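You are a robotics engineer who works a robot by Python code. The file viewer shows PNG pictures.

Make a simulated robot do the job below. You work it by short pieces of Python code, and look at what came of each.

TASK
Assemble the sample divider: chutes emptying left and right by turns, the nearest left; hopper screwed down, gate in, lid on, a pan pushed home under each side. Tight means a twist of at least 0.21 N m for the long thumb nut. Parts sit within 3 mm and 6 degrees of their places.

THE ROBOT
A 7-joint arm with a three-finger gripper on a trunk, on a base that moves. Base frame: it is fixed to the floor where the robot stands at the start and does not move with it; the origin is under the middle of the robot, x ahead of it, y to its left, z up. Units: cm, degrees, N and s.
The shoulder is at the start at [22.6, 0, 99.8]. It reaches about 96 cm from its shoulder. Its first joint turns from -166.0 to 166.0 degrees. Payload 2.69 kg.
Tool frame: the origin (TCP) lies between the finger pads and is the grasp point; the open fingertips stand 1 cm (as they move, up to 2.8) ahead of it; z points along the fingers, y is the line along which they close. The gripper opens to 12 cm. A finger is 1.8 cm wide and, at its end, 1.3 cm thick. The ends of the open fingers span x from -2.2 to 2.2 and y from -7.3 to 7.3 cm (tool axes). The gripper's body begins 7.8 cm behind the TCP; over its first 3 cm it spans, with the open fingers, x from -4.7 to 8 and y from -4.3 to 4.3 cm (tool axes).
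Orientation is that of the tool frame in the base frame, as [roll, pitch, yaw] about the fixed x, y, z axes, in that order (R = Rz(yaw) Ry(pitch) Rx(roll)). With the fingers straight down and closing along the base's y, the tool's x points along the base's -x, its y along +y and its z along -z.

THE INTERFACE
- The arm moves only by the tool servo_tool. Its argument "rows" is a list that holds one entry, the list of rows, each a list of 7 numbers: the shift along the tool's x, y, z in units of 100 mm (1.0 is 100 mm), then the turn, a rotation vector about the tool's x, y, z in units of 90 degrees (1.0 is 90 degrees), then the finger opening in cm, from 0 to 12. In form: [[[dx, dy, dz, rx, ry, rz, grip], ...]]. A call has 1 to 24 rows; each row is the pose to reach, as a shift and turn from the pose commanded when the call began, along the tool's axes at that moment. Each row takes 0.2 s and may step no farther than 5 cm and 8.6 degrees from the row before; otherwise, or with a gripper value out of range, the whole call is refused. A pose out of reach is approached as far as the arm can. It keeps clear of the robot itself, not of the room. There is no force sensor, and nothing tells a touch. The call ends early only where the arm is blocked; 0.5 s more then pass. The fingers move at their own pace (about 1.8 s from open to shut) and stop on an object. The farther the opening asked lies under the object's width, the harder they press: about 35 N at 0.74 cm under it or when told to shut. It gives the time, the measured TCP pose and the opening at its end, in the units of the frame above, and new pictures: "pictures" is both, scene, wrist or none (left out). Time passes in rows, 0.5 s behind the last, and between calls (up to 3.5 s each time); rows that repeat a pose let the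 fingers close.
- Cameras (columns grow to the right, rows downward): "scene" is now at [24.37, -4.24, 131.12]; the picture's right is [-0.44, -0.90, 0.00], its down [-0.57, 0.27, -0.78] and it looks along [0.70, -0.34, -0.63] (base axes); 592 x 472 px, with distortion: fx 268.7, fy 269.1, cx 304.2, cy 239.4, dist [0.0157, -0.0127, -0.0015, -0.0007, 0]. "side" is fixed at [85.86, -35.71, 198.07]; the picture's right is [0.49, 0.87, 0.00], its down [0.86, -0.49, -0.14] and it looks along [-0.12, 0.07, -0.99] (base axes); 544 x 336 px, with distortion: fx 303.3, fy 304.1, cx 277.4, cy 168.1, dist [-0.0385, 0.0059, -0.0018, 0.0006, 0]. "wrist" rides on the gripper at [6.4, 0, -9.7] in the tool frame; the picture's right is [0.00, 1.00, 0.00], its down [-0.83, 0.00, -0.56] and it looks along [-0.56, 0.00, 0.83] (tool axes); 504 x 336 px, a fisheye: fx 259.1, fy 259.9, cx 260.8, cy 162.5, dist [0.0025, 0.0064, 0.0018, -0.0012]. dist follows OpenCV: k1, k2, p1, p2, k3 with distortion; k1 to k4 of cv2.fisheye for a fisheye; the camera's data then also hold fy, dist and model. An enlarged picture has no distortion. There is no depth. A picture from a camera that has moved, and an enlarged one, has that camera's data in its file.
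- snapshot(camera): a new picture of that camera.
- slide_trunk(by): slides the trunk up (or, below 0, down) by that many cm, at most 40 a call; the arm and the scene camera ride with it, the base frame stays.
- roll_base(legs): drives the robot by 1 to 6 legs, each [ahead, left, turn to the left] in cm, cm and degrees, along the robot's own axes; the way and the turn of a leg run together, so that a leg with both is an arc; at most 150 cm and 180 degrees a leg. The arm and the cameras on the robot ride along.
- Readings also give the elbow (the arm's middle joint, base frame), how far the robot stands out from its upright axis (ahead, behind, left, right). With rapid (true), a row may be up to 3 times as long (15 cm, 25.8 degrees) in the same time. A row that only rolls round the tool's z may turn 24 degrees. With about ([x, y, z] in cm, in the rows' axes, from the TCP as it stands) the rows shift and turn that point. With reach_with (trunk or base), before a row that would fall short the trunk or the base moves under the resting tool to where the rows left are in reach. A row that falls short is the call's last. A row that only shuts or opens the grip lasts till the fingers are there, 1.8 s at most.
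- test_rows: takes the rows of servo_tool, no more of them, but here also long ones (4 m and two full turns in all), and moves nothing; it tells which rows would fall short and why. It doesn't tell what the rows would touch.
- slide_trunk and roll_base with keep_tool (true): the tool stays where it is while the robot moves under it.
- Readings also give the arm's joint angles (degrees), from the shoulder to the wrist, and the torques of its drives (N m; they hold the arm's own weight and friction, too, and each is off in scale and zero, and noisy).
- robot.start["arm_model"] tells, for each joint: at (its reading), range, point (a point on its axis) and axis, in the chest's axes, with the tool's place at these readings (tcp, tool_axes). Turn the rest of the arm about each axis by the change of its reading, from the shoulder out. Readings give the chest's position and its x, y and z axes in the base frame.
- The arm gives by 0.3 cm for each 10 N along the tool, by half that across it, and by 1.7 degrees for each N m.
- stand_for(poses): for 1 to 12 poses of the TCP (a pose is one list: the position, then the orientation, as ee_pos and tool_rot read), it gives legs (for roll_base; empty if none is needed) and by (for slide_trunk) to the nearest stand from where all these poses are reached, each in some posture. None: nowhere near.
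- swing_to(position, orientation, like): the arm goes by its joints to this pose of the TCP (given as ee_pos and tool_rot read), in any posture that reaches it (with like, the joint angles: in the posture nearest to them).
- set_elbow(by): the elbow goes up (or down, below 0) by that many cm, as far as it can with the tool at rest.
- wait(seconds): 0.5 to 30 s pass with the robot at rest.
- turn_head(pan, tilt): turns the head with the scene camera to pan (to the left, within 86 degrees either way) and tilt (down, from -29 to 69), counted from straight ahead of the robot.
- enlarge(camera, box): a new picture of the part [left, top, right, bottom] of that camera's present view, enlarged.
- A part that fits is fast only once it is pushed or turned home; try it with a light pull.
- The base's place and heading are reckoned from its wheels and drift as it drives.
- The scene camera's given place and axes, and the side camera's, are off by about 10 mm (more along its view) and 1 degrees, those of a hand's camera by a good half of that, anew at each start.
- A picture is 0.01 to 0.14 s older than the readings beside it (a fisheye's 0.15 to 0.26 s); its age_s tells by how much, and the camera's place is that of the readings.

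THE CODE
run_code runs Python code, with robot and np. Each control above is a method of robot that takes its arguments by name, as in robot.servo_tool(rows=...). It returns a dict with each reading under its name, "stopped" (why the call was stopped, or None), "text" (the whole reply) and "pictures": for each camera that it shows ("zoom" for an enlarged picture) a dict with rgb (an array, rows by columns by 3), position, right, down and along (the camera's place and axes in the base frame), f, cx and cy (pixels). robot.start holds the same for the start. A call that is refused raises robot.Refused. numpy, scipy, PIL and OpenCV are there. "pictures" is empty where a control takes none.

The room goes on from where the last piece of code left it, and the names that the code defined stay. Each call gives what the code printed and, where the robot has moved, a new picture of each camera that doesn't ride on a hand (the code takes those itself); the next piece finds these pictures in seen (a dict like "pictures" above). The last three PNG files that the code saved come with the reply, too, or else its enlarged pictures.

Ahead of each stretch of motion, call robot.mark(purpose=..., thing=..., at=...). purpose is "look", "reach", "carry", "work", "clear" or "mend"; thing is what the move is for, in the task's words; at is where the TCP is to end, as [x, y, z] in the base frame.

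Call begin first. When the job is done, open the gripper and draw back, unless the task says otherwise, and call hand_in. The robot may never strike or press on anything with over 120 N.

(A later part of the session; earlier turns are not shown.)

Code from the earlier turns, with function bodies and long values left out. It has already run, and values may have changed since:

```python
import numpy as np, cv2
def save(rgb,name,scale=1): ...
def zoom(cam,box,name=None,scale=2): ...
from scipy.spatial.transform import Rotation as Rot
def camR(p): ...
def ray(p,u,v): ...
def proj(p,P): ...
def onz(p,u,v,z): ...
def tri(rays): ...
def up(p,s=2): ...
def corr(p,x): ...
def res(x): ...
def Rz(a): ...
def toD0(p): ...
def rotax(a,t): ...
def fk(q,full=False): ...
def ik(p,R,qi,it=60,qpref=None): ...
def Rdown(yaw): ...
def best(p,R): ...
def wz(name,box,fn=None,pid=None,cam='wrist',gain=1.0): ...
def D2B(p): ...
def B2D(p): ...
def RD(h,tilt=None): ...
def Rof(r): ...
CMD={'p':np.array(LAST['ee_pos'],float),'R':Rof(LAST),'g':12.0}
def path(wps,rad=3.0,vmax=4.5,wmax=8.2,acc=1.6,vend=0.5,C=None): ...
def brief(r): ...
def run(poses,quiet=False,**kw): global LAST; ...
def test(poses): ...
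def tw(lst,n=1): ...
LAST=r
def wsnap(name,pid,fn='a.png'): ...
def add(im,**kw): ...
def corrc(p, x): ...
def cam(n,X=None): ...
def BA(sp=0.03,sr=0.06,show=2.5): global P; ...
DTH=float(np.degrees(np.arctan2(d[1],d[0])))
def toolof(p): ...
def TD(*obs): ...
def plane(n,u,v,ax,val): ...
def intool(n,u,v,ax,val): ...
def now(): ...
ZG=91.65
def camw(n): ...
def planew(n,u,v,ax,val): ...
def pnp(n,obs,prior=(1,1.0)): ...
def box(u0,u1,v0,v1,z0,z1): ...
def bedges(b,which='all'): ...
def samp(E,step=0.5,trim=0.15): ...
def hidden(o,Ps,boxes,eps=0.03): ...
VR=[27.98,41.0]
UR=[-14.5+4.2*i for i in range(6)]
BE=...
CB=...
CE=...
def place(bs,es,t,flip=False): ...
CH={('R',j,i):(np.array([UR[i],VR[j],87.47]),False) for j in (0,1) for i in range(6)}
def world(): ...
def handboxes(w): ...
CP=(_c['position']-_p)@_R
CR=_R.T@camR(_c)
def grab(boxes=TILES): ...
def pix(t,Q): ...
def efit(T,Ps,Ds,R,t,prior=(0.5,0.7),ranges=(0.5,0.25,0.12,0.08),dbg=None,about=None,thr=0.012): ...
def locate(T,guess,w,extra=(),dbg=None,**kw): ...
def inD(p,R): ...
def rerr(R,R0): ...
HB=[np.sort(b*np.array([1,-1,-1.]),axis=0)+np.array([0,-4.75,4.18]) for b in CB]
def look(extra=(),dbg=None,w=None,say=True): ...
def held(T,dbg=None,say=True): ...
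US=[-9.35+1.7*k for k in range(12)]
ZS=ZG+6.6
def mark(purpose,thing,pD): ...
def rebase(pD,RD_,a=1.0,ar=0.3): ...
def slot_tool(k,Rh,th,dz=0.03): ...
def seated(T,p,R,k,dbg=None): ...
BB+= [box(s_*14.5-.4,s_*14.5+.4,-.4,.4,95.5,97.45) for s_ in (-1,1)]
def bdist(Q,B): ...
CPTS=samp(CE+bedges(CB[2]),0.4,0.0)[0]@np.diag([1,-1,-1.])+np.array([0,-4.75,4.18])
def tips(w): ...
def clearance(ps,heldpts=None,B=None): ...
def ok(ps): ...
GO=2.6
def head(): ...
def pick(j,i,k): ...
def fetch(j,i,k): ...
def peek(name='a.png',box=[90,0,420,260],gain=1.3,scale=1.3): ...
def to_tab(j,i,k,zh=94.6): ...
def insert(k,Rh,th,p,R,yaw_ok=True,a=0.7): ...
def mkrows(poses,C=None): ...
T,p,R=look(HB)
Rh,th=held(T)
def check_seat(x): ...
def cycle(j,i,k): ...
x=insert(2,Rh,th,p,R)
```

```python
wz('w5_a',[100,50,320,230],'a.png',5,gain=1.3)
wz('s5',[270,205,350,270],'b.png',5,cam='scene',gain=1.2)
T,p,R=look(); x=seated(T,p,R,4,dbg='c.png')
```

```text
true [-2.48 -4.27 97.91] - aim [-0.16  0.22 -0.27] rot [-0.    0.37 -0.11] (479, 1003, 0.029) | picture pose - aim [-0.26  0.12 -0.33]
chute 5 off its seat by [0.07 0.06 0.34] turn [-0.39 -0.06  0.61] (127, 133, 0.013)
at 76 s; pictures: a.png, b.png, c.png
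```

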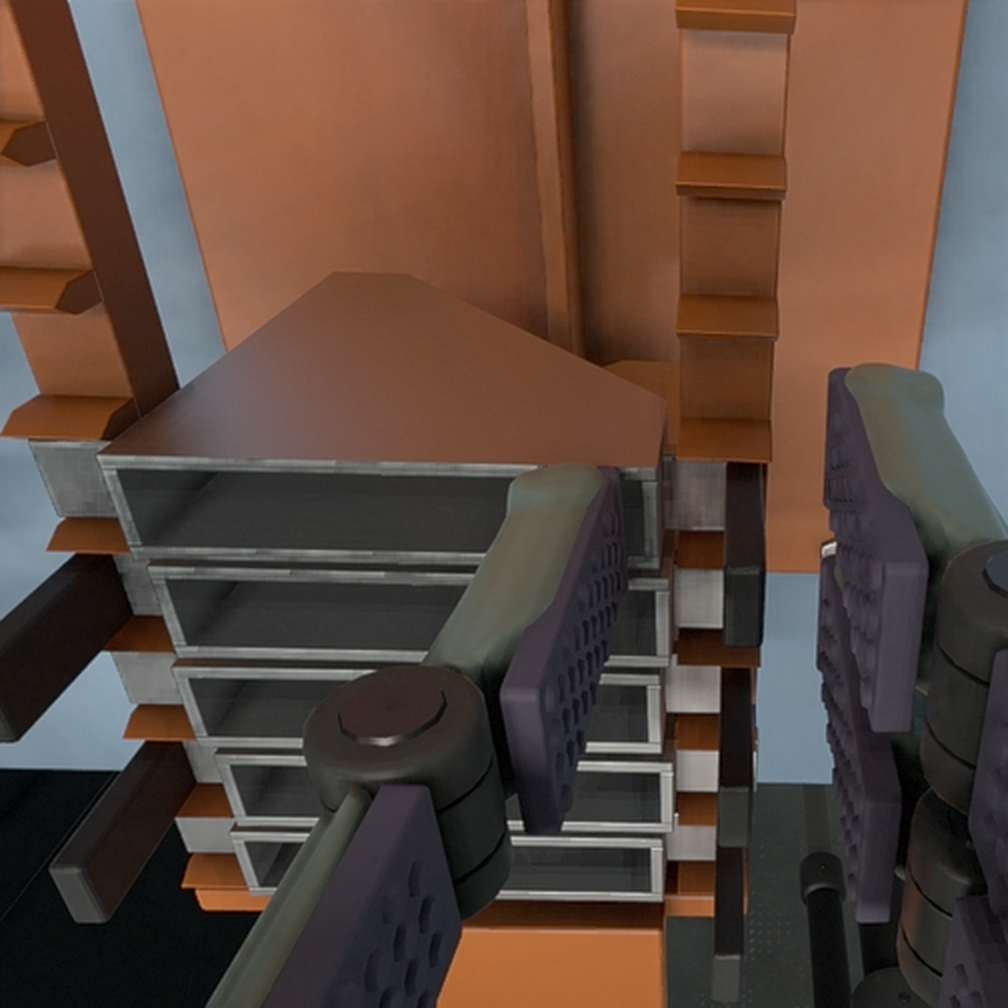

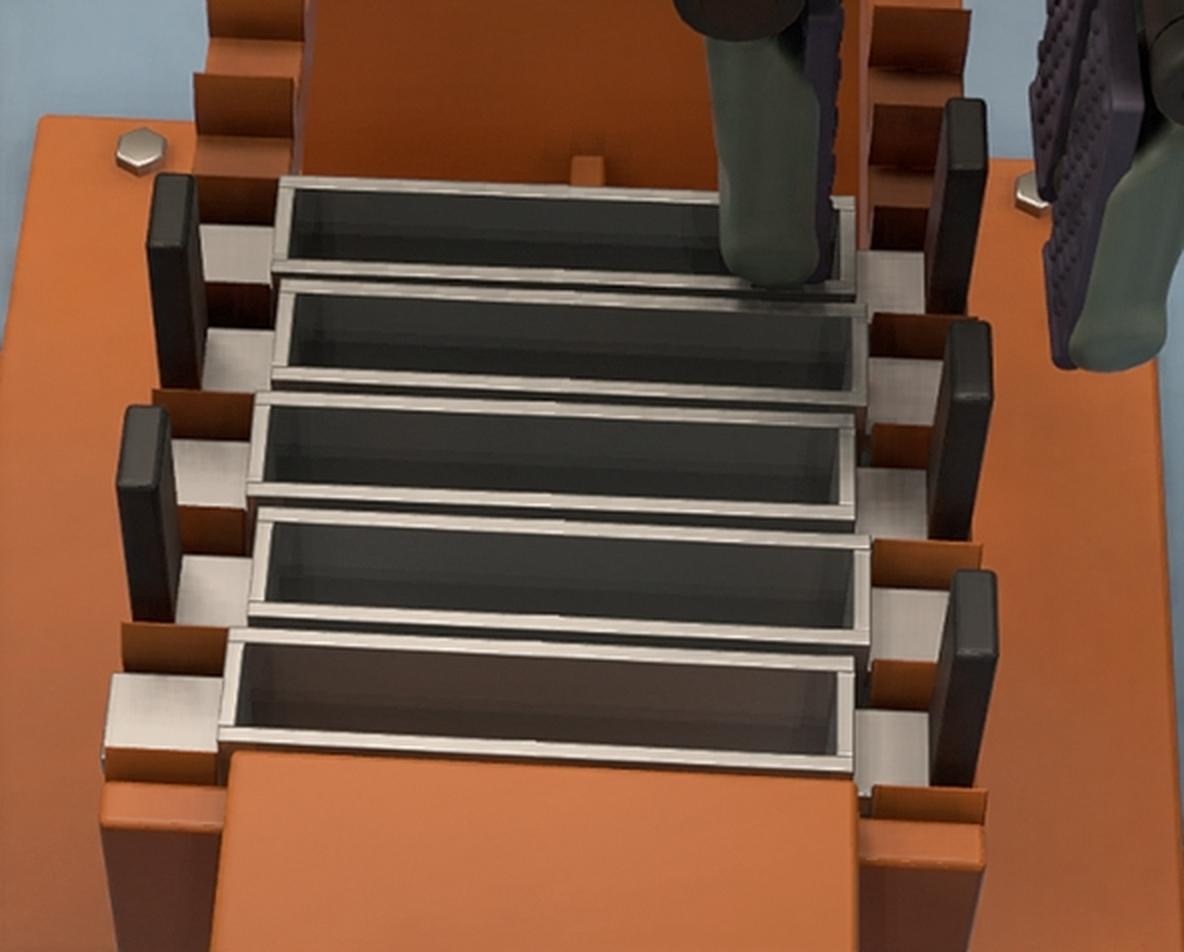

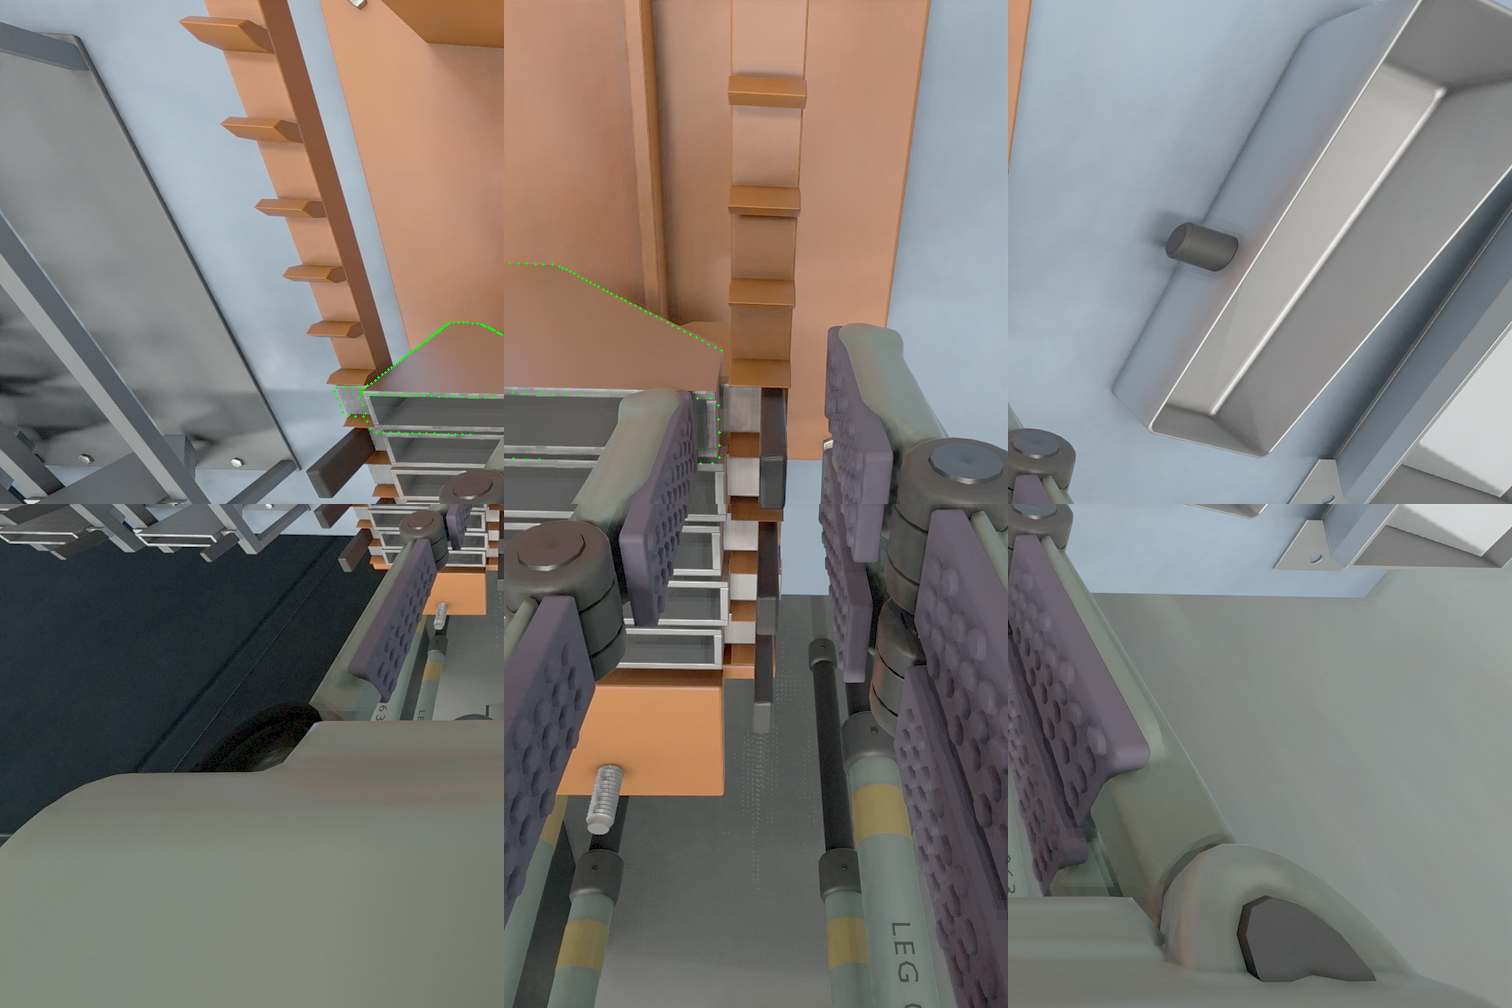

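```python
CE=CE[:4]+bedges(box(-.56,.56,-3.41,3.41,0,1.26),'top')+CE[4:]
def world():
    B=list(BB);E=list(BE)
    for t,f in CH.values():
        b,e=place(CB,CE[:12],t,f);B+=b;E+=e
    return B,E
def multi(T,Ps,Ds,R,t,starts,**kw):
    out=[]
    for d in starts:
        o=efit(T,Ps,Ds,R,t+R@np.array(d,float),**kw); o[2][:3]+=d; out.append(o)
    return max(out,key=lambda o:o[3][0]*np.exp(-o[3][2]/0.03))
ST=[[0,0,0],[0,0,-.2],[0,0,.2],[.15,0,0],[-.15,0,0]]
def held(T,dbg=None,say=True):
    R0=np.diag([1,-1,-1.]); t0=np.array([0,-4.75,4.18]); Ps,Ds=samp(CE,0.25)
    oc=(CP-t0)@R0; ok=~hidden(oc,Ps,CB[:4])&~hidden(CP,Ps@R0.T+t0,handboxes(0.5),0)
    Rn,tn,x,info=multi(T,Ps[ok],Ds[ok],CR.T@R0,CR.T@(t0-CP),ST,prior=(0.3,3),ranges=(0.4,0.2,0.12,0.08),about=[0,-4.75,2.5],thr=0.006)
    if say: print('held: tab shift',x[:3],'turn',x[3:],info)
    return CR@Rn,CR@tn+CP
def seated(T,p,R,k,dbg=None):
    Rc=Rz(180*(k%2)); tc=np.array([US[k],0,94.07]); o=p+R@CP; Rcam=R@CR
    sv=CH.pop(('S',k),None); B,E=world()
    if sv is not None: CH[('S',k)]=sv
    Ps,Ds=samp(CE,0.25); W=Ps@Rc.T+tc
    ok=~hidden((o-tc)@Rc,Ps,CB[:4])&~hidden(o,W,B)&~hidden(CP,(W-p)@R,handboxes(LAST['width']),0)
    Rn,tn,x,info=multi(T,Ps[ok],Ds[ok],Rcam.T@Rc,Rcam.T@(tc-o),ST,prior=(0.4,2),ranges=(0.3,0.15,0.08),about=[0,0,0],thr=0.006)
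    print('chute',k+1,'off its seat by',Rc@x[:3],'turn',Rc@x[3:],info); return x
T,p,R=look(); x=seated(T,p,R,4); check_seat(x)
CMD['p']=CMD['p']+Rz(DTH)@np.array([-0.2,0.15,-0.3])
def byreadings():
    w=robot.snapshot(camera='wrist')['pictures']['wrist']
    p=(B2D(LAST['ee_pos'])-[0.18,-0.19,-0.13]+B2D(toolof(w)[0])-[-0.08,-0.085,-0.015])/2
    print('by readings - aim',p-B2D(CMD['p'])); return p
def cycle(j,i,k):
    print('--- chute',k+1)
    r=to_tab(j,i,k); p=byreadings(); assert np.abs(p-B2D(CMD['p'])).max()<0.45; rebase(p,Rz(-DTH)@CMD['R'],0.7,0)
    r=fetch(j,i,k)
    T,p,R=look(HB); Rh,th=held(T)
    assert np.abs(p-B2D(CMD['p'])).max()<0.45 and np.abs(th-[0,-4.75,4.18]).max()<0.45 and np.abs(rerr(Rh,np.diag([1,-1,-1.]))).max()<2.2 and np.abs(rerr(R,Rz(-DTH)@CMD['R'])[:2]).max()<0.9
    x=insert(k,Rh,th,p,R,k%2==0); check_seat(x)
cycle(0,0,5); peek(box=[90,0,330,210])
```

```text
true [-2.55 -4.27 97.92] - aim [-0.23  0.21 -0.27] rot [ 0.01  0.22 -0.2 ] (581, 1192, 0.027) | picture pose - aim [-0.26  0.12 -0.33]
chute 5 off its seat by [ 0.04 -0.01  0.16] turn [0.77 0.61 0.02] (198, 207, 0.006)
--- chute 6
12 1.5
t 78.6 D [-14.31  23.1   94.84] err [ 0.19 -0.23  0.24] rot err [ 0.5   0.1  -0.21] w 2.58 stopped None
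   q [-119.5, 101.9, 66.9, 134.0, 65.6, 97.8, -17.7] tq [0.58, 12.14, -7.82, -3.18, 0.06, -0.14, 0.0] elb [-49.  31. 112.] trunk [-61.2, 0.1]
by readings - aim [ 0.04 -0.04  0.32]
5 [6, 23] [0.3, 0.3, 0.3, 0.4, 2.7, 4.7, 5.2, 5.9, 6.8, 7.4, 7.5, 7.9, 8.4, 8.9, 9.0, 9.0, 9.0, 8.3, 6.8, 5.3, 4.3, 3.8, 3.8, 3.7, 3.6, 3.5, 3.3, 2.5, 2.1]
grip 0.55
t 87.2 D [ -0.07   5.31 110.16] err [ 0.18 -0.09 -0.24] rot err [ 0.2   0.1  -0.11] w 0.55 stopped None
   q [-72.2, 111.2, 54.0, 112.0, 54.5, 112.2, 127.0] tq [-0.02, 12.35, -7.49, -4.83, 0.09, 0.01, 0.05] elb [-22.  30. 118.] trunk [-61.2, 0.1]
true [ -0.36   5.27 110.17] - aim [-0.11 -0.13 -0.23] rot [ 0.44 -1.37  0.54] (736, 1334, 0.036) | picture pose - aim [ 0.31 -0.17 -0.23]
held: tab shift [-0.03 -0.19 -0.13] turn [ 0.98  0.45 -0.38] (215, 218, 0.006)
Traceback (most recent call last):
  File "code41", line 41, in <module>
    cycle(0,0,5); peek(box=[90,0,330,210])
    ~~~~~^^^^^^^
  File "code41", line 39, in cycle
    assert np.abs(p-B2D(CMD['p'])).max()<0.45 and np.abs(th-[0,-4.75,4.18]).max()<0.45 and np.abs(rerr(Rh,np.diag([1,-1,-1.]))).max()<2.2 and np.abs(rerr(R,Rz(-DTH)@CMD['R'])[:2]).max()<0.9
           ^^^^^^^^^^^^^^^^^^^^^^^^^^^^^^^^^^^^^^^^^^^^^^^^^^^^^^^^^^^^^^^^^^^^^^^^^^^^^^^^^^^^^^^^^^^^^^^^^^^^^^^^^^^^^^^^^^^^^^^^^^^^^^^^^^^^^^^^^^^^^^^^^^^^^^^^^^^^^^^^^^^^^^^^^^^^^^^^^^
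AssertionError
at 87 s; pictures: scene, side, 262_zoom.png, 263_zoom.png, 264_zoom.png
```

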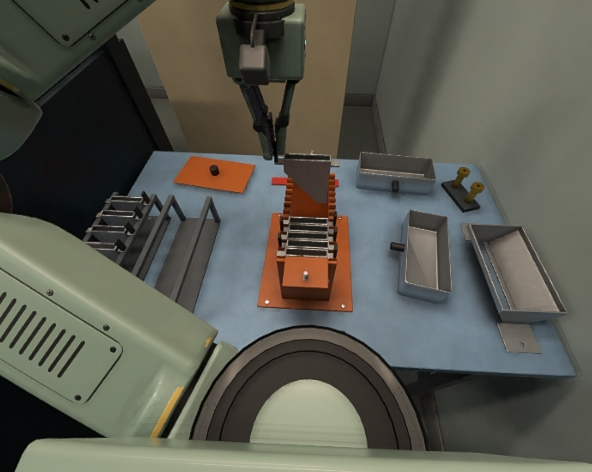

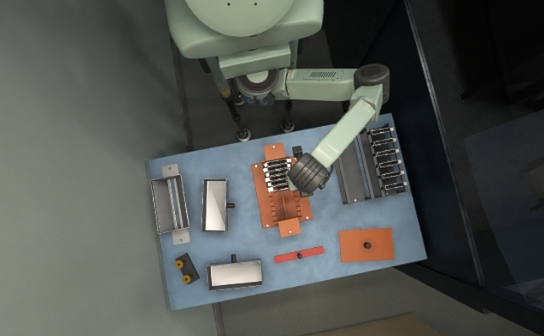

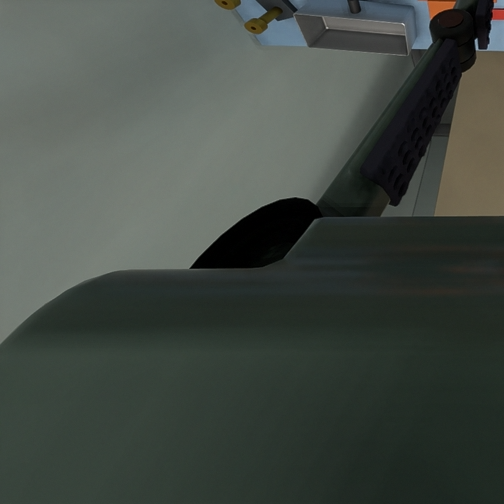

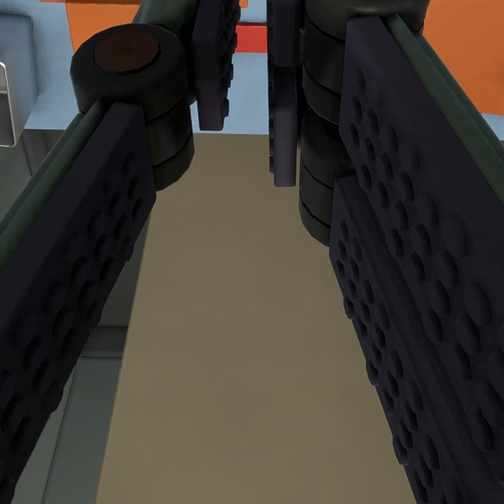

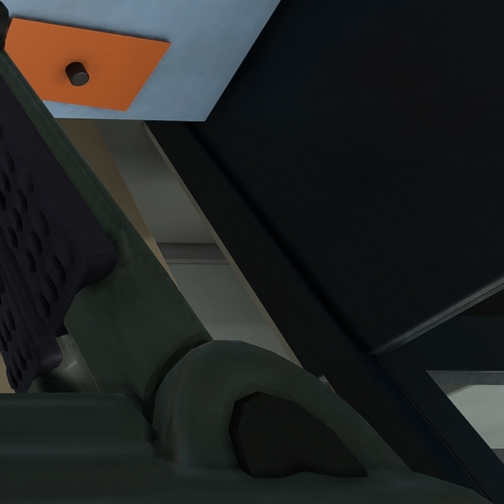

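```python
CO=bedges(BB[0],'top')
for s_ in (-1,1): CO+=bedges(box(s_*10.5,s_*15.9,-3.5,3.5,94.85,95.57),'top')+bedges(box(-10.5,10.5,s_*3.8,s_*5,92.9,94.07),'top')
for vc in VR:
    for s_ in (-1,1): CO+=bedges(box(-17.6,9.6,vc+s_*3.95,vc+s_*4.98,86.5,87.47),'top')
def locate(T,guess,w,extra=(),dbg=None,**kw):
    p,R=guess; o=p+R@CP; B,E=world(); hb=handboxes(w)+list(extra)
    def vis(E,st):
        Ps,Ds=samp(E,st); k=~hidden(o,Ps,B)&~hidden(CP,(Ps-p)@R,hb,0); return Ps[k],Ds[k]
    Pc,Dc=vis(CO,0.5); Pf,Df=vis(E,0.6); out=[]
    for yaw,coarse in ((0,0),(0,1),(1.0,1),(-1.0,1),(1.0,0),(-1.0,0)):
        R1=Rz(yaw)@R; o1=p+R1@CP; Rn=(R1@CR).T; tn=-Rn@o1
        if coarse: Rn,tn,x,info=efit(T,Pc,Dc,Rn,tn,about=p,prior=(.2,.3),ranges=(.5,.3))
        out.append(efit(T,Pf,Df,Rn,tn,about=p,prior=(.2,.3),ranges=(.2,.12,.08),dbg=dbg))
    Rn,tn,x,info=max(out,key=lambda o:o[3][0]*np.exp(-o[3][2]/0.03))
    Rc=Rn.T; o=-Rc@tn; R=Rc@CR.T; return o-R@CP,R,info
T,p,R=look(HB); Rh,th=held(T); peek()
```

```text
true [ -0.11   5.39 110.16] - aim [ 0.14 -0.01 -0.24] rot [0.33 0.15 1.83] (918, 1334, 0.026) | picture pose - aim [ 0.31 -0.17 -0.23]
held: tab shift [-0.02 -0.18 -0.12] turn [ 0.94  0.45 -0.36] (215, 218, 0.006)
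at 87 s; pictures: a.png
```

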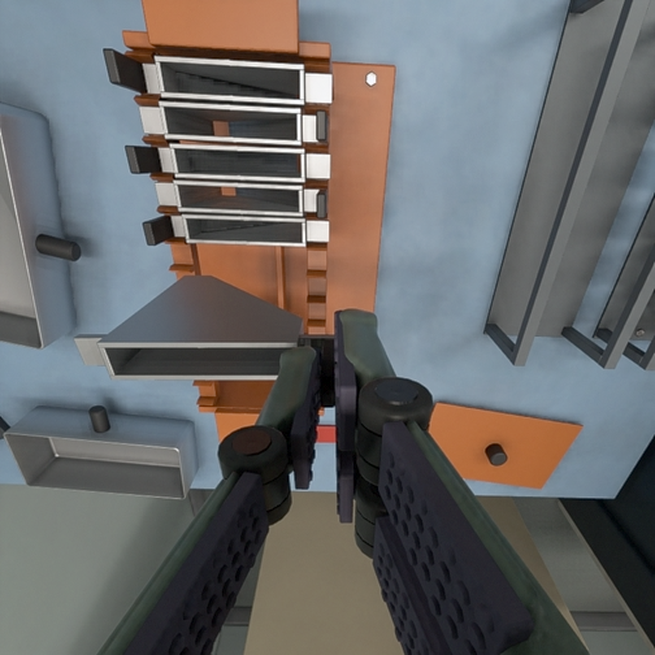

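```python
x=insert(5,Rh,th,p,R,False); check_seat(x)
def fetch(j,i,k,e=np.zeros(3)):
    t=np.array([UR[i],VR[j]-4.62,ZG+0.03])-e; CH.pop(('R',j,i),None); turn=k%2; s=1 if turn else -1
    ps=path([(D2B(t+[0,0,1.5]),RD(0),GO,1.5),(D2B(t),RD(0),2.2,1.2)],rad=.5); ps+=[ps[-1],(ps[-1][0],RD(0),0.0)]
    C=dict(p=ps[-1][0],R=RD(0),g=0.0); du=0.6 if k<11 else 0.1
    hv=np.array([US[k]+du,5.4*s,108.0]); top=110.7
    if turn:
        p2=path([(D2B(t+[0,-.25,13.3]),RD(0),0,3.5)],C=C,vend=0.8); C=dict(p=p2[-1][0],R=RD(0),g=0.0)
        m=(t+hv)/2
        p3=path([(D2B([m[0],m[1],top-.3]),RD(270),0),(D2B([hv[0],hv[1],top]),RD(180),0)],rad=6,wmax=8.45,vend=1.2,acc=3,C=C)
        if len(p3)<24: p3+=[p3[-1]]
        allp=[p2,p3]
    else:
        p2=path([(D2B(t+[0,-.25,13.3]),RD(0),0,3.5),(D2B([t[0]*.3+hv[0]*.7,11,top]),RD(0),0),(D2B([hv[0],hv[1],top]),RD(0),0),(D2B(hv),RD(0),0)],rad=[2.5,5,1.3],C=C); p2+=[p2[-1]]
        allp=[p2]
    sv=dict(CMD); CMD.update(p=ps[-1][0],R=RD(0)); cl=clearance(sum(allp,[]),CPTS); CMD.update(sv)
    print(len(ps),[len(a) for a in allp],min(cl[:5]),min(cl[5:])); ok(ps+sum(allp,[])); assert min(cl[5:])>=0.7,cl
    r=run(ps,quiet=True); print('grip',r['width']); assert 0.4<r['width']<0.7
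    mark('carry','chute %d'%(k+1),[US[k],4.75*s,ZS])
    if turn:
        run(allp[0],quiet=True); return run(allp[1])
    return run(allp[0])
def cycle(j,i,k,place_it=True):
    global T,p,R,Rh,th
    print('--- chute',k+1)
    r=to_tab(j,i,k); e=byreadings()-B2D(CMD['p']); assert np.abs(e).max()<0.5
    r=fetch(j,i,k,0.75*e)
    T,p,R=look(HB); Rh,th=held(T)
    assert np.abs(p-B2D(CMD['p'])).max()<0.45 and np.abs(th-[0,-4.75,4.18]).max()<0.45 and np.abs(rerr(Rh,np.diag([1,-1,-1.]))).max()<2.2 and np.abs(rerr(R,Rz(-DTH)@CMD['R'])[:2]).max()<0.9
    if place_it: x=insert(k,Rh,th,p,R,k%2==0); check_seat(x)
CMD['p']=CMD['p']+Rz(DTH)@np.array([0.05,0,-0.15])
cycle(1,5,6); peek(box=[90,20,330,230])
```

```text
t 90.5 D [ -0.67   4.37 101.79] err [ 0.28 -0.17 -0.21] rot err [ 0.5  -0.1  -0.21] w 2.6 stopped None
   q [-75.8, 108.1, 62.1, 123.6, 59.3, 101.7, 125.4] tq [0.59, 13.01, -7.91, -4.43, 0.06, 0.08, 0.14] elb [-23.  31. 117.] trunk [-61.2, 0.1]
true [ -0.64   4.5  101.67] - aim [ 0.32 -0.05 -0.33] rot [0.56 0.08 0.04] (841, 1350, 0.021) | picture pose - aim [ 0.26 -0.11 -0.19]
chute 6 off its seat by [0.01 0.   0.1 ] turn [ 0.08 -1.78  0.05] (168, 143, 0.005)
--- chute 7
24 1.5
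t 95.7 D [ 6.64 36.34 94.74] err [ 0.14 -0.01  0.14] rot err [-0.    0.   -0.01] w 2.6 stopped None
   q [-86.9, 110.3, 89.6, 86.7, 69.8, 91.5, 0.6] tq [-0.56, 18.35, -9.43, -2.5, 0.06, -0.15, 0.05] elb [-29.  33. 116.] trunk [-61.2, 0.1]
by readings - aim [0.02 0.18 0.27]
5 [17] 0.2 1.1
grip 0.51
t 101.3 D [  1.65  -5.4  107.99] err [ 0.2  -0.   -0.01] rot err [ 0.3   0.1  -0.01] w 0.51 stopped None
   q [-59.8, 118.5, 61.6, 112.7, 52.1, 101.9, -63.5] tq [0.59, 12.3, -7.98, -4.7, -0.04, -0.07, 0.04] elb [-16.  24. 122.] trunk [-61.2, 0.1]
true [  1.43  -5.39 108.12] - aim [-0.02  0.01  0.12] rot [ 0.15 -0.12 -0.04] (765, 1036, 0.031) | picture pose - aim [-0.1   0.03  0.1 ]
held: tab shift [-0.01 -0.17  0.08] turn [ 0.97  0.52 -0.29] (216, 218, 0.009)
t 103.6 D [ 1.02 -4.72 97.92] err [ 0.16 -0.16 -0.22] rot err [ 0.42 -0.09  0.06] w 2.59 stopped None
   q [-63.0, 111.8, 69.8, 125.0, 60.9, 91.9, -66.4] tq [-0.08, 11.57, -8.02, -4.29, -0.01, -0.02, 0.06] elb [-17.  27. 118.] trunk [-61.2, 0.1]
true [ 0.74 -4.54 98.16] - aim [-0.12  0.02  0.02] rot [ 0.1  -0.51  0.04] (755, 1130, 0.026) | picture pose - aim [-0.06  0.04 -0.12]
chute 7 off its seat by [-0.04  0.07  0.07] turn [0.51 0.05 0.26] (199, 205, 0.006)
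at 104 s; pictures: scene, side, a.png
```

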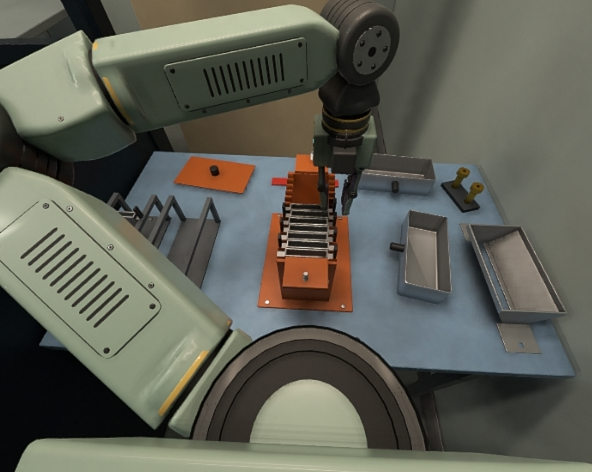

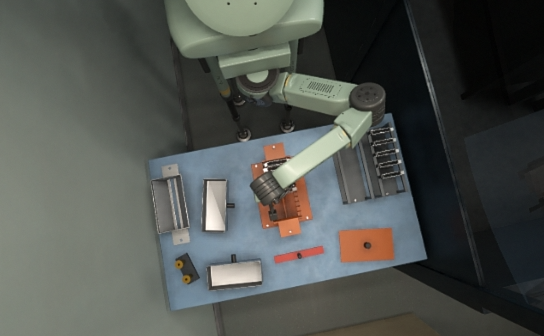

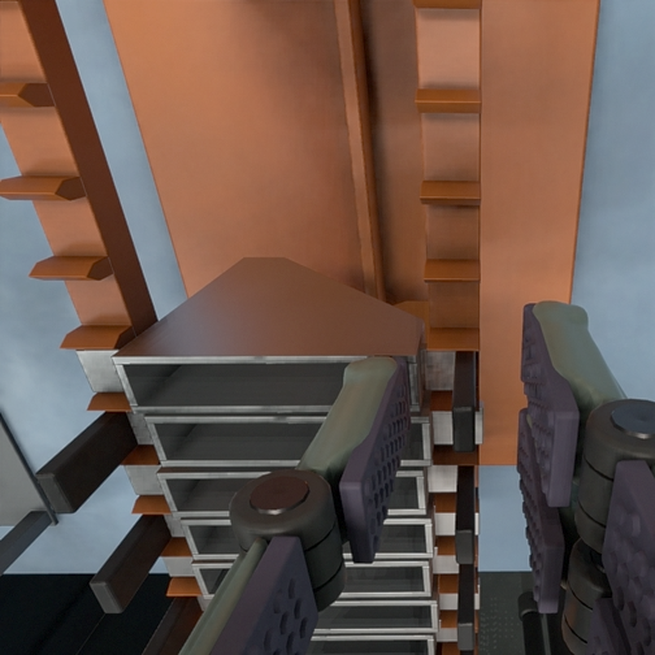

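```python
cycle(1,4,7); cycle(1,3,8); peek(box=[90,20,330,230])
```

```text
--- chute 8
14 1.5
t 106.6 D [ 2.61 36.41 94.61] err [0.31 0.06 0.01] rot err [ 0.    0.1  -0.01] w 2.59 stopped None
   q [-93.0, 102.6, 80.3, 93.7, 76.7, 98.7, -2.0] tq [-0.56, 18.02, -9.74, -1.68, 0.0, -0.15, 0.0] elb [-33.  34. 112.] trunk [-61.2, 0.1]
by readings - aim [0.1  0.21 0.15]
5 [6, 24] 0.3 2.2
grip 0.52
t 115.4 D [  3.47   5.14 110.59] err [ 0.32 -0.26 -0.11] rot err [ 0.1   0.1  -0.01] w 0.52 stopped None
   q [-69.0, 113.5, 58.1, 106.0, 56.4, 111.0, 130.5] tq [-0.33, 14.12, -7.66, -4.2, 0.09, 0.04, 0.06] elb [-20.  28. 120.] trunk [-61.2, 0.1]
true [  3.36   5.18 110.76] - aim [ 0.21 -0.22  0.06] rot [ 0.17  0.3  -0.11] (792, 1365, 0.025) | picture pose - aim [ 0.16 -0.25  0.05]
held: tab shift [ 0.22 -0.18 -0.15] turn [ 1.03  0.47 -0.51] (217, 218, 0.006)
t 118.9 D [  2.75   4.54 101.98] err [ 0.12 -0.15 -0.02] rot err [ 0.3   0.2  -0.11] w 2.62 stopped None
   q [-71.0, 107.3, 64.5, 117.2, 62.3, 103.7, 127.4] tq [-0.27, 14.08, -8.6, -3.77, 0.03, -0.02, 0.04] elb [-20.  30. 116.] trunk [-61.2, 0.1]
true [  2.88   4.75 102.1 ] - aim [0.24 0.05 0.1 ] rot [ 0.38  0.3  -0.16] (783, 1490, 0.026) | picture pose - aim [0.06 0.01 0.14]
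chute 8 off its seat by [-0.02  0.05  0.18] turn [ 0.21 -1.74  0.07] (165, 143, 0.003)
--- chute 9
24 1.5
t 123.9 D [-1.61 36.37 94.67] err [0.29 0.02 0.07] rot err [0.3  0.3  0.19] w 2.62 stopped None
   q [-100.7, 109.1, 83.9, 100.0, 70.4, 92.6, -0.2] tq [-0.41, 16.73, -9.71, -2.71, 0.08, -0.1, 0.05] elb [-37.  33. 116.] trunk [-61.2, 0.1]
by readings - aim [0.08 0.23 0.28]
5 [17] 0.2 1.1
grip 0.53
t 129.6 D [  4.87  -5.51 107.91] err [ 0.02 -0.11 -0.09] rot err [0.3  0.3  0.19] w 0.53 stopped None
   q [-56.1, 118.4, 65.4, 107.3, 54.9, 102.4, -60.7] tq [-0.5, 13.44, -8.55, -4.4, 0.01, 0.02, 0.06] elb [-15.  23. 122.] trunk [-61.2, 0.1]
true [  4.71  -5.45 107.8 ] - aim [-0.14 -0.05 -0.2 ] rot [ 0.21 -0.22 -0.2 ] (783, 883, 0.03) | picture pose - aim [-0.24 -0.12 -0.14]
held: tab shift [ 0.02 -0.14 -0.09] turn [ 0.72  0.3  -0.3 ] (217, 218, 0.007)
t 131.8 D [ 4.45 -4.69 98.44] err [ 0.14 -0.14 -0.1 ] rot err [ 0.23  0.17 -0.  ] w 2.61 stopped None
   q [-59.3, 111.9, 72.4, 118.1, 62.1, 93.5, -63.1] tq [0.02, 13.48, -8.84, -4.02, -0.01, 0.01, 0.06] elb [-15.  26. 118.] trunk [-61.2, 0.1]
true [ 4.28 -4.53 98.54] - aim [-0.03  0.02 -0.  ] rot [ 0.01  0.06 -0.06] (997, 1164, 0.027) | picture pose - aim [-0.11 -0.04 -0.03]
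chute 9 off its seat by [ 0.02  0.01 -0.04] turn [0.49 0.37 0.  ] (204, 208, 0.007)
at 132 s; pictures: scene, side, a.png
```

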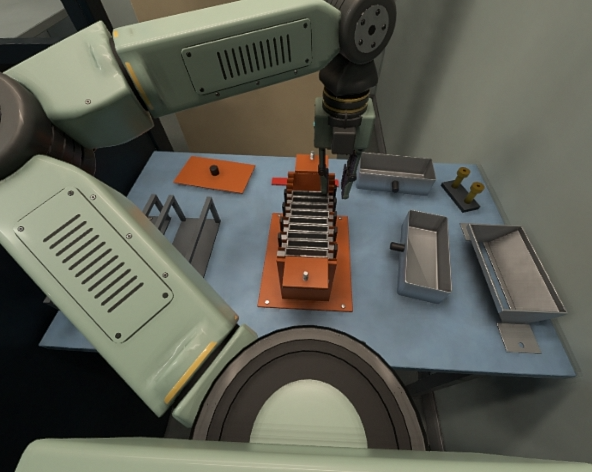

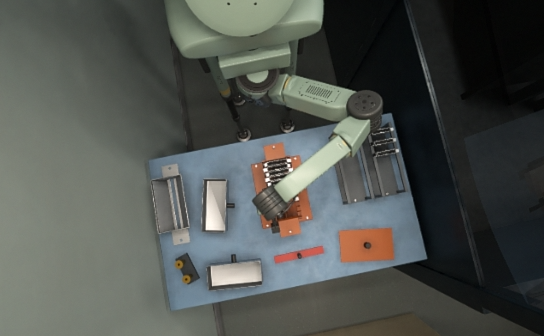

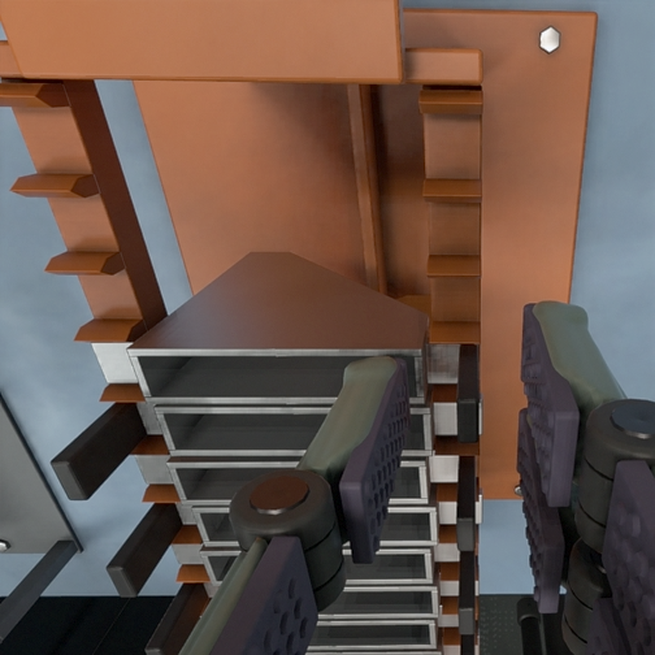

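```python
cycle(1,2,9); cycle(1,1,10); cycle(1,0,11,False); peek()
```

```text
--- chute 10
15 1.5
t 135.0 D [-5.95 36.18 95.03] err [ 0.15 -0.17  0.43] rot err [ 0.1   0.1  -0.01] w 2.61 stopped None
   q [-106.8, 103.5, 77.8, 105.9, 73.7, 97.8, -0.9] tq [0.42, 16.55, -9.81, -1.77, 0.08, -0.12, 0.03] elb [-41.  33. 113.] trunk [-61.2, 0.1]
by readings - aim [0.02 0.08 0.46]
5 [6, 24] 0.1 2.2
grip 0.51
t 143.8 D [  6.71   5.21 110.65] err [ 0.16 -0.19 -0.05] rot err [ 0.2  -0.2   0.09] w 0.51 stopped None
   q [-64.1, 112.4, 60.2, 100.4, 60.6, 112.6, 132.4] tq [-0.45, 14.02, -8.42, -3.96, -0.07, -0.11, 0.05] elb [-18.  27. 119.] trunk [-61.2, 0.1]
true [  6.71   5.38 110.77] - aim [ 0.16 -0.02  0.07] rot [ 0.31 -0.01 -0.11] (804, 1488, 0.026) | picture pose - aim [ 0.22 -0.09  0.04]
held: tab shift [ 0.12 -0.19  0.04] turn [ 1.04  0.42 -0.38] (216, 218, 0.005)
t 147.1 D [  6.19   4.41 101.89] err [ 0.22 -0.14 -0.11] rot err [ 0.3   0.4  -0.01] w 2.59 stopped None
   q [-67.3, 109.1, 68.3, 111.3, 63.7, 102.4, 130.2] tq [-0.02, 14.37, -8.43, -3.3, 0.01, 0.14, 0.01] elb [-19.  29. 117.] trunk [-61.2, 0.1]
true [  6.18   4.5  101.99] - aim [ 0.2  -0.04 -0.01] rot [0.23 0.76 0.23] (615, 1432, 0.024) | picture pose - aim [ 0.15 -0.18  0.11]
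chute 10 off its seat by [-0.04 -0.03  0.28] turn [ 0.06 -1.58  0.63] (167, 143, 0.005)
Traceback (most recent call last):
  File "code45", line 2, in <module>
    cycle(1,2,9); cycle(1,1,10); cycle(1,0,11,False); peek()
    ~~~~~^^^^^^^
  File "code43", line 31, in cycle
    if place_it: x=insert(k,Rh,th,p,R,k%2==0); check_seat(x)
                                               ~~~~~~~~~~^^^
  File "code38", line 2, in check_seat
    def check_seat(x): assert np.abs(x[:3]).max()<0.25 and np.abs(x[[3,5]]).max()<2 and abs(x[4])<4,x
                              ^^^^^^^^^^^^^^^^^^^^^^^^^^^^^^^^^^^^^^^^^^^^^^^^^^^^^^^^^^^^^^^^^^^^^
AssertionError: [ 0.04  0.03  0.28 -0.06  1.58  0.63]
at 147 s; pictures: scene, side, 359_zoom.png, 360_zoom.png, 361_zoom.png
```

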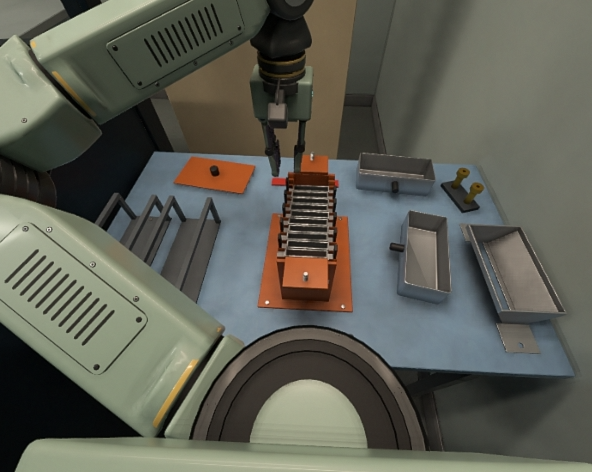

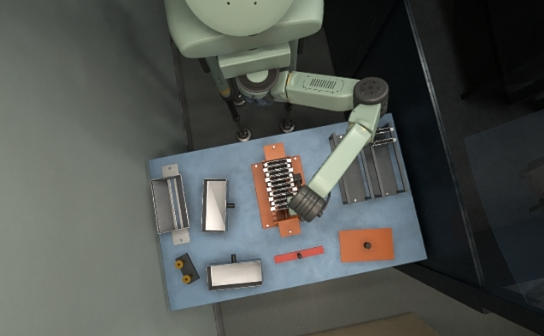

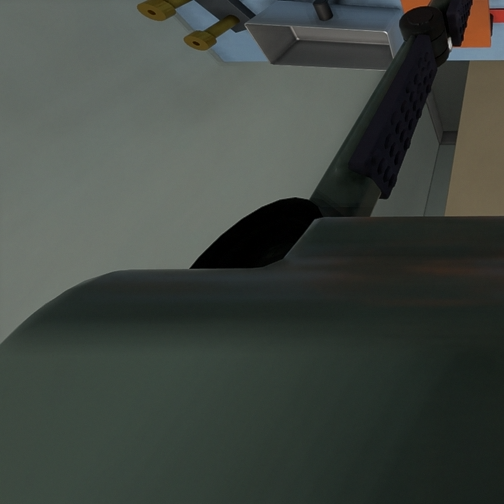

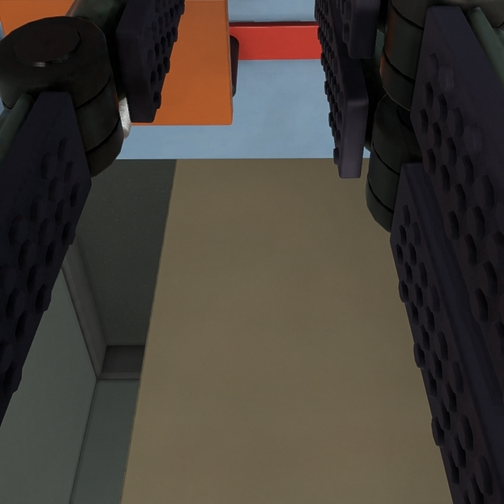

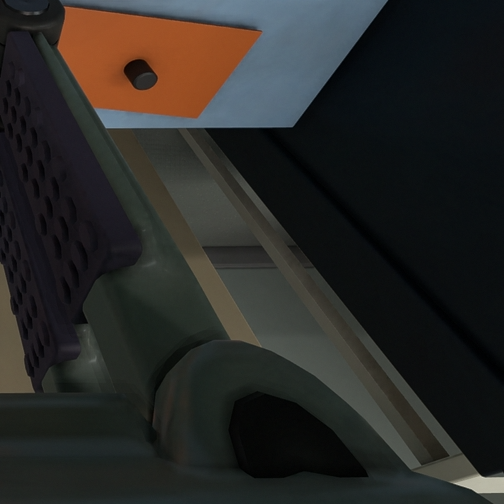

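```python
T,p,R=look()
for k in (6,7,8,9): seated(T,p,R,k)
peek('a.png',[110,0,310,170],scale=1.8)
zoom('scene',[272,170,348,232],'b.png');
```

```text
true [  6.18   4.49 101.97] - aim [ 0.21 -0.06 -0.03] rot [0.27 0.83 0.24] (639, 1435, 0.024) | picture pose - aim [ 0.15 -0.18  0.11]
chute 7 off its seat by [-0.03  0.1   0.26] turn [ 2.12 -0.04  0.92] (213, 216, 0.01)
chute 8 off its seat by [-0.03  0.06  0.44] turn [ 0.06 -0.61  0.37] (171, 151, 0.005)
chute 9 off its seat by [-0.03  0.03  0.16] turn [ 1.37 -1.57  1.02] (175, 163, 0.01)
chute 10 off its seat by [-0.04 -0.04  0.27] turn [ 0.17 -1.57  0.64] (167, 143, 0.005)
at 147 s; pictures: a.png, b.png
```

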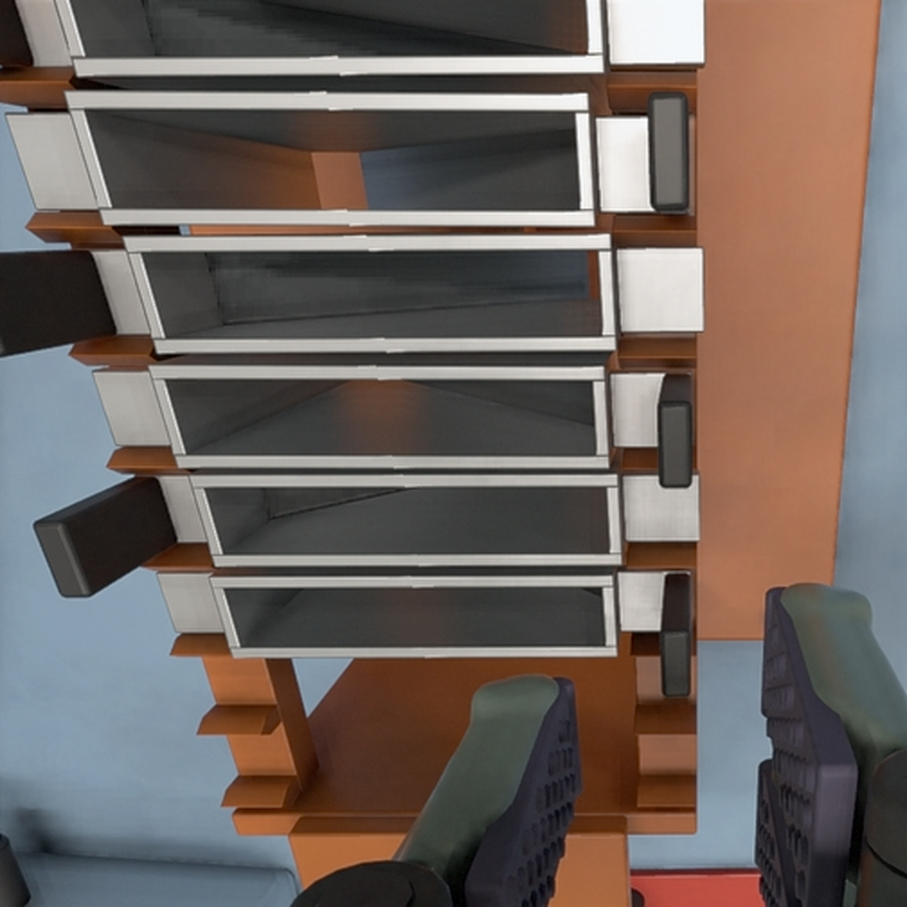

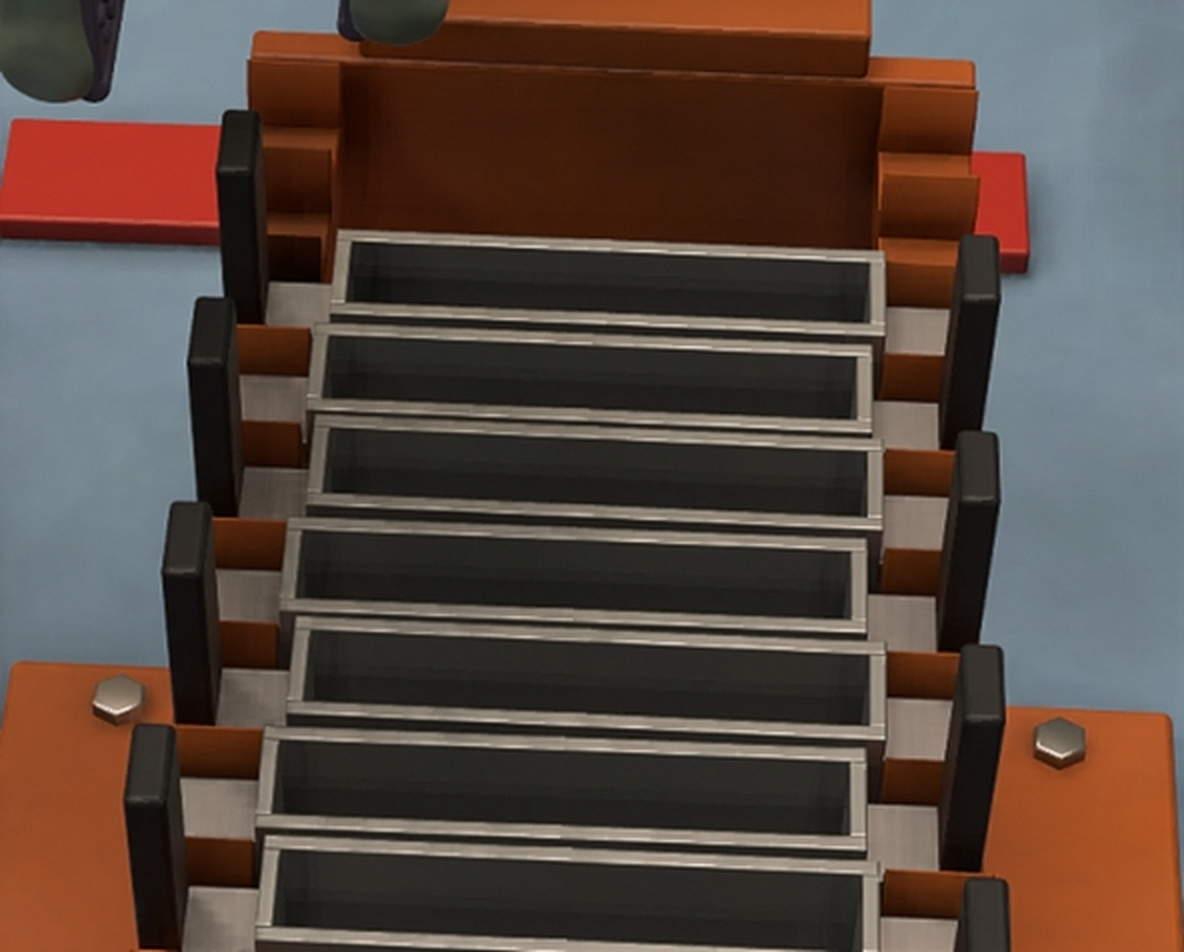

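```python
cycle(1,1,10); cycle(1,0,11,False); byreadings(); peek(box=[90,0,330,210],scale=1.8)
```

```text
--- chute 11
24 1.5
t 152.1 D [-9.94 36.36 94.79] err [0.36 0.01 0.19] rot err [ 0.1   0.3  -0.11] w 2.59 stopped None
   q [-114.9, 109.8, 80.7, 110.2, 68.3, 91.8, 3.6] tq [0.17, 14.57, -9.5, -2.92, -0.1, 0.02, 0.11] elb [-46.  31. 116.] trunk [-61.2, 0.1]
by readings - aim [0.07 0.19 0.35]
5 [18] 0.2 1.1
grip 0.5
t 158.0 D [  8.45  -5.58 108.03] err [ 0.2  -0.18  0.03] rot err [ 0.3   0.2  -0.21] w 0.5 stopped None
   q [-51.1, 116.1, 67.5, 100.9, 59.2, 105.0, -58.2] tq [-0.32, 14.5, -8.94, -4.01, -0.01, 0.03, 0.17] elb [-12.  22. 121.] trunk [-61.2, 0.1]
true [  8.31  -5.51 107.92] - aim [ 0.06 -0.11 -0.08] rot [ 0.3  -0.21 -0.46] (604, 704, 0.025) | picture pose - aim [ 0.09 -0.12  0.04]
held: tab shift [ 0.11 -0.17  0.04] turn [ 1.06  0.67 -0.28] (216, 218, 0.009)
t 160.3 D [ 7.67 -4.54 98.24] err [ 0.2  -0.06 -0.08] rot err [0.36 0.26 0.05] w 2.61 stopped None
   q [-55.5, 108.3, 73.3, 112.8, 66.2, 96.4, -61.8] tq [-0.03, 14.69, -8.95, -3.44, -0.02, -0.04, 0.07] elb [-12.  25. 116.] trunk [-61.2, 0.1]
true [ 7.49 -4.43 98.28] - aim [ 0.01  0.05 -0.03] rot [0.14 0.1  0.06] (882, 919, 0.032) | picture pose - aim [-0.19  0.    0.01]
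chute 11 off its seat by [ 0.01  0.05 -0.  ] turn [ 0.46  0.39 -0.07] (182, 197, 0.007)
--- chute 12
16 1.5
t 163.7 D [-14.41  36.28  94.74] err [ 0.09 -0.07  0.14] rot err [ 0.4   0.2  -0.01] w 2.61 stopped None
   q [-119.7, 99.1, 72.6, 115.0, 74.5, 101.7, 2.5] tq [0.18, 15.33, -9.22, -1.91, 0.07, -0.08, 0.01] elb [-49.  31. 110.] trunk [-61.2, 0.1]
by readings - aim [-0.04  0.11  0.23]
5 [6, 24] 0.3 1.9
grip 0.53
t 172.4 D [  9.57   5.18 110.69] err [ 0.12 -0.22 -0.01] rot err [ 0.3  -0.3  -0.21] w 0.53 stopped None
   q [-60.9, 113.8, 63.6, 95.2, 62.3, 111.7, 135.7] tq [0.42, 15.0, -8.34, -3.71, 0.1, -0.11, 0.04] elb [-16.  26. 120.] trunk [-61.2, 0.1]
true [  9.56   5.29 110.82] - aim [ 0.11 -0.11  0.12] rot [ 0.36 -0.01 -0.18] (700, 1515, 0.026) | picture pose - aim [-0.01 -0.31  0.04]
held: tab shift [ 0.12 -0.17 -0.09] turn [ 0.77  0.37 -0.36] (217, 218, 0.006)
by readings - aim [ 0.01 -0.13  0.09]
at 172 s; pictures: scene, side, a.png
```

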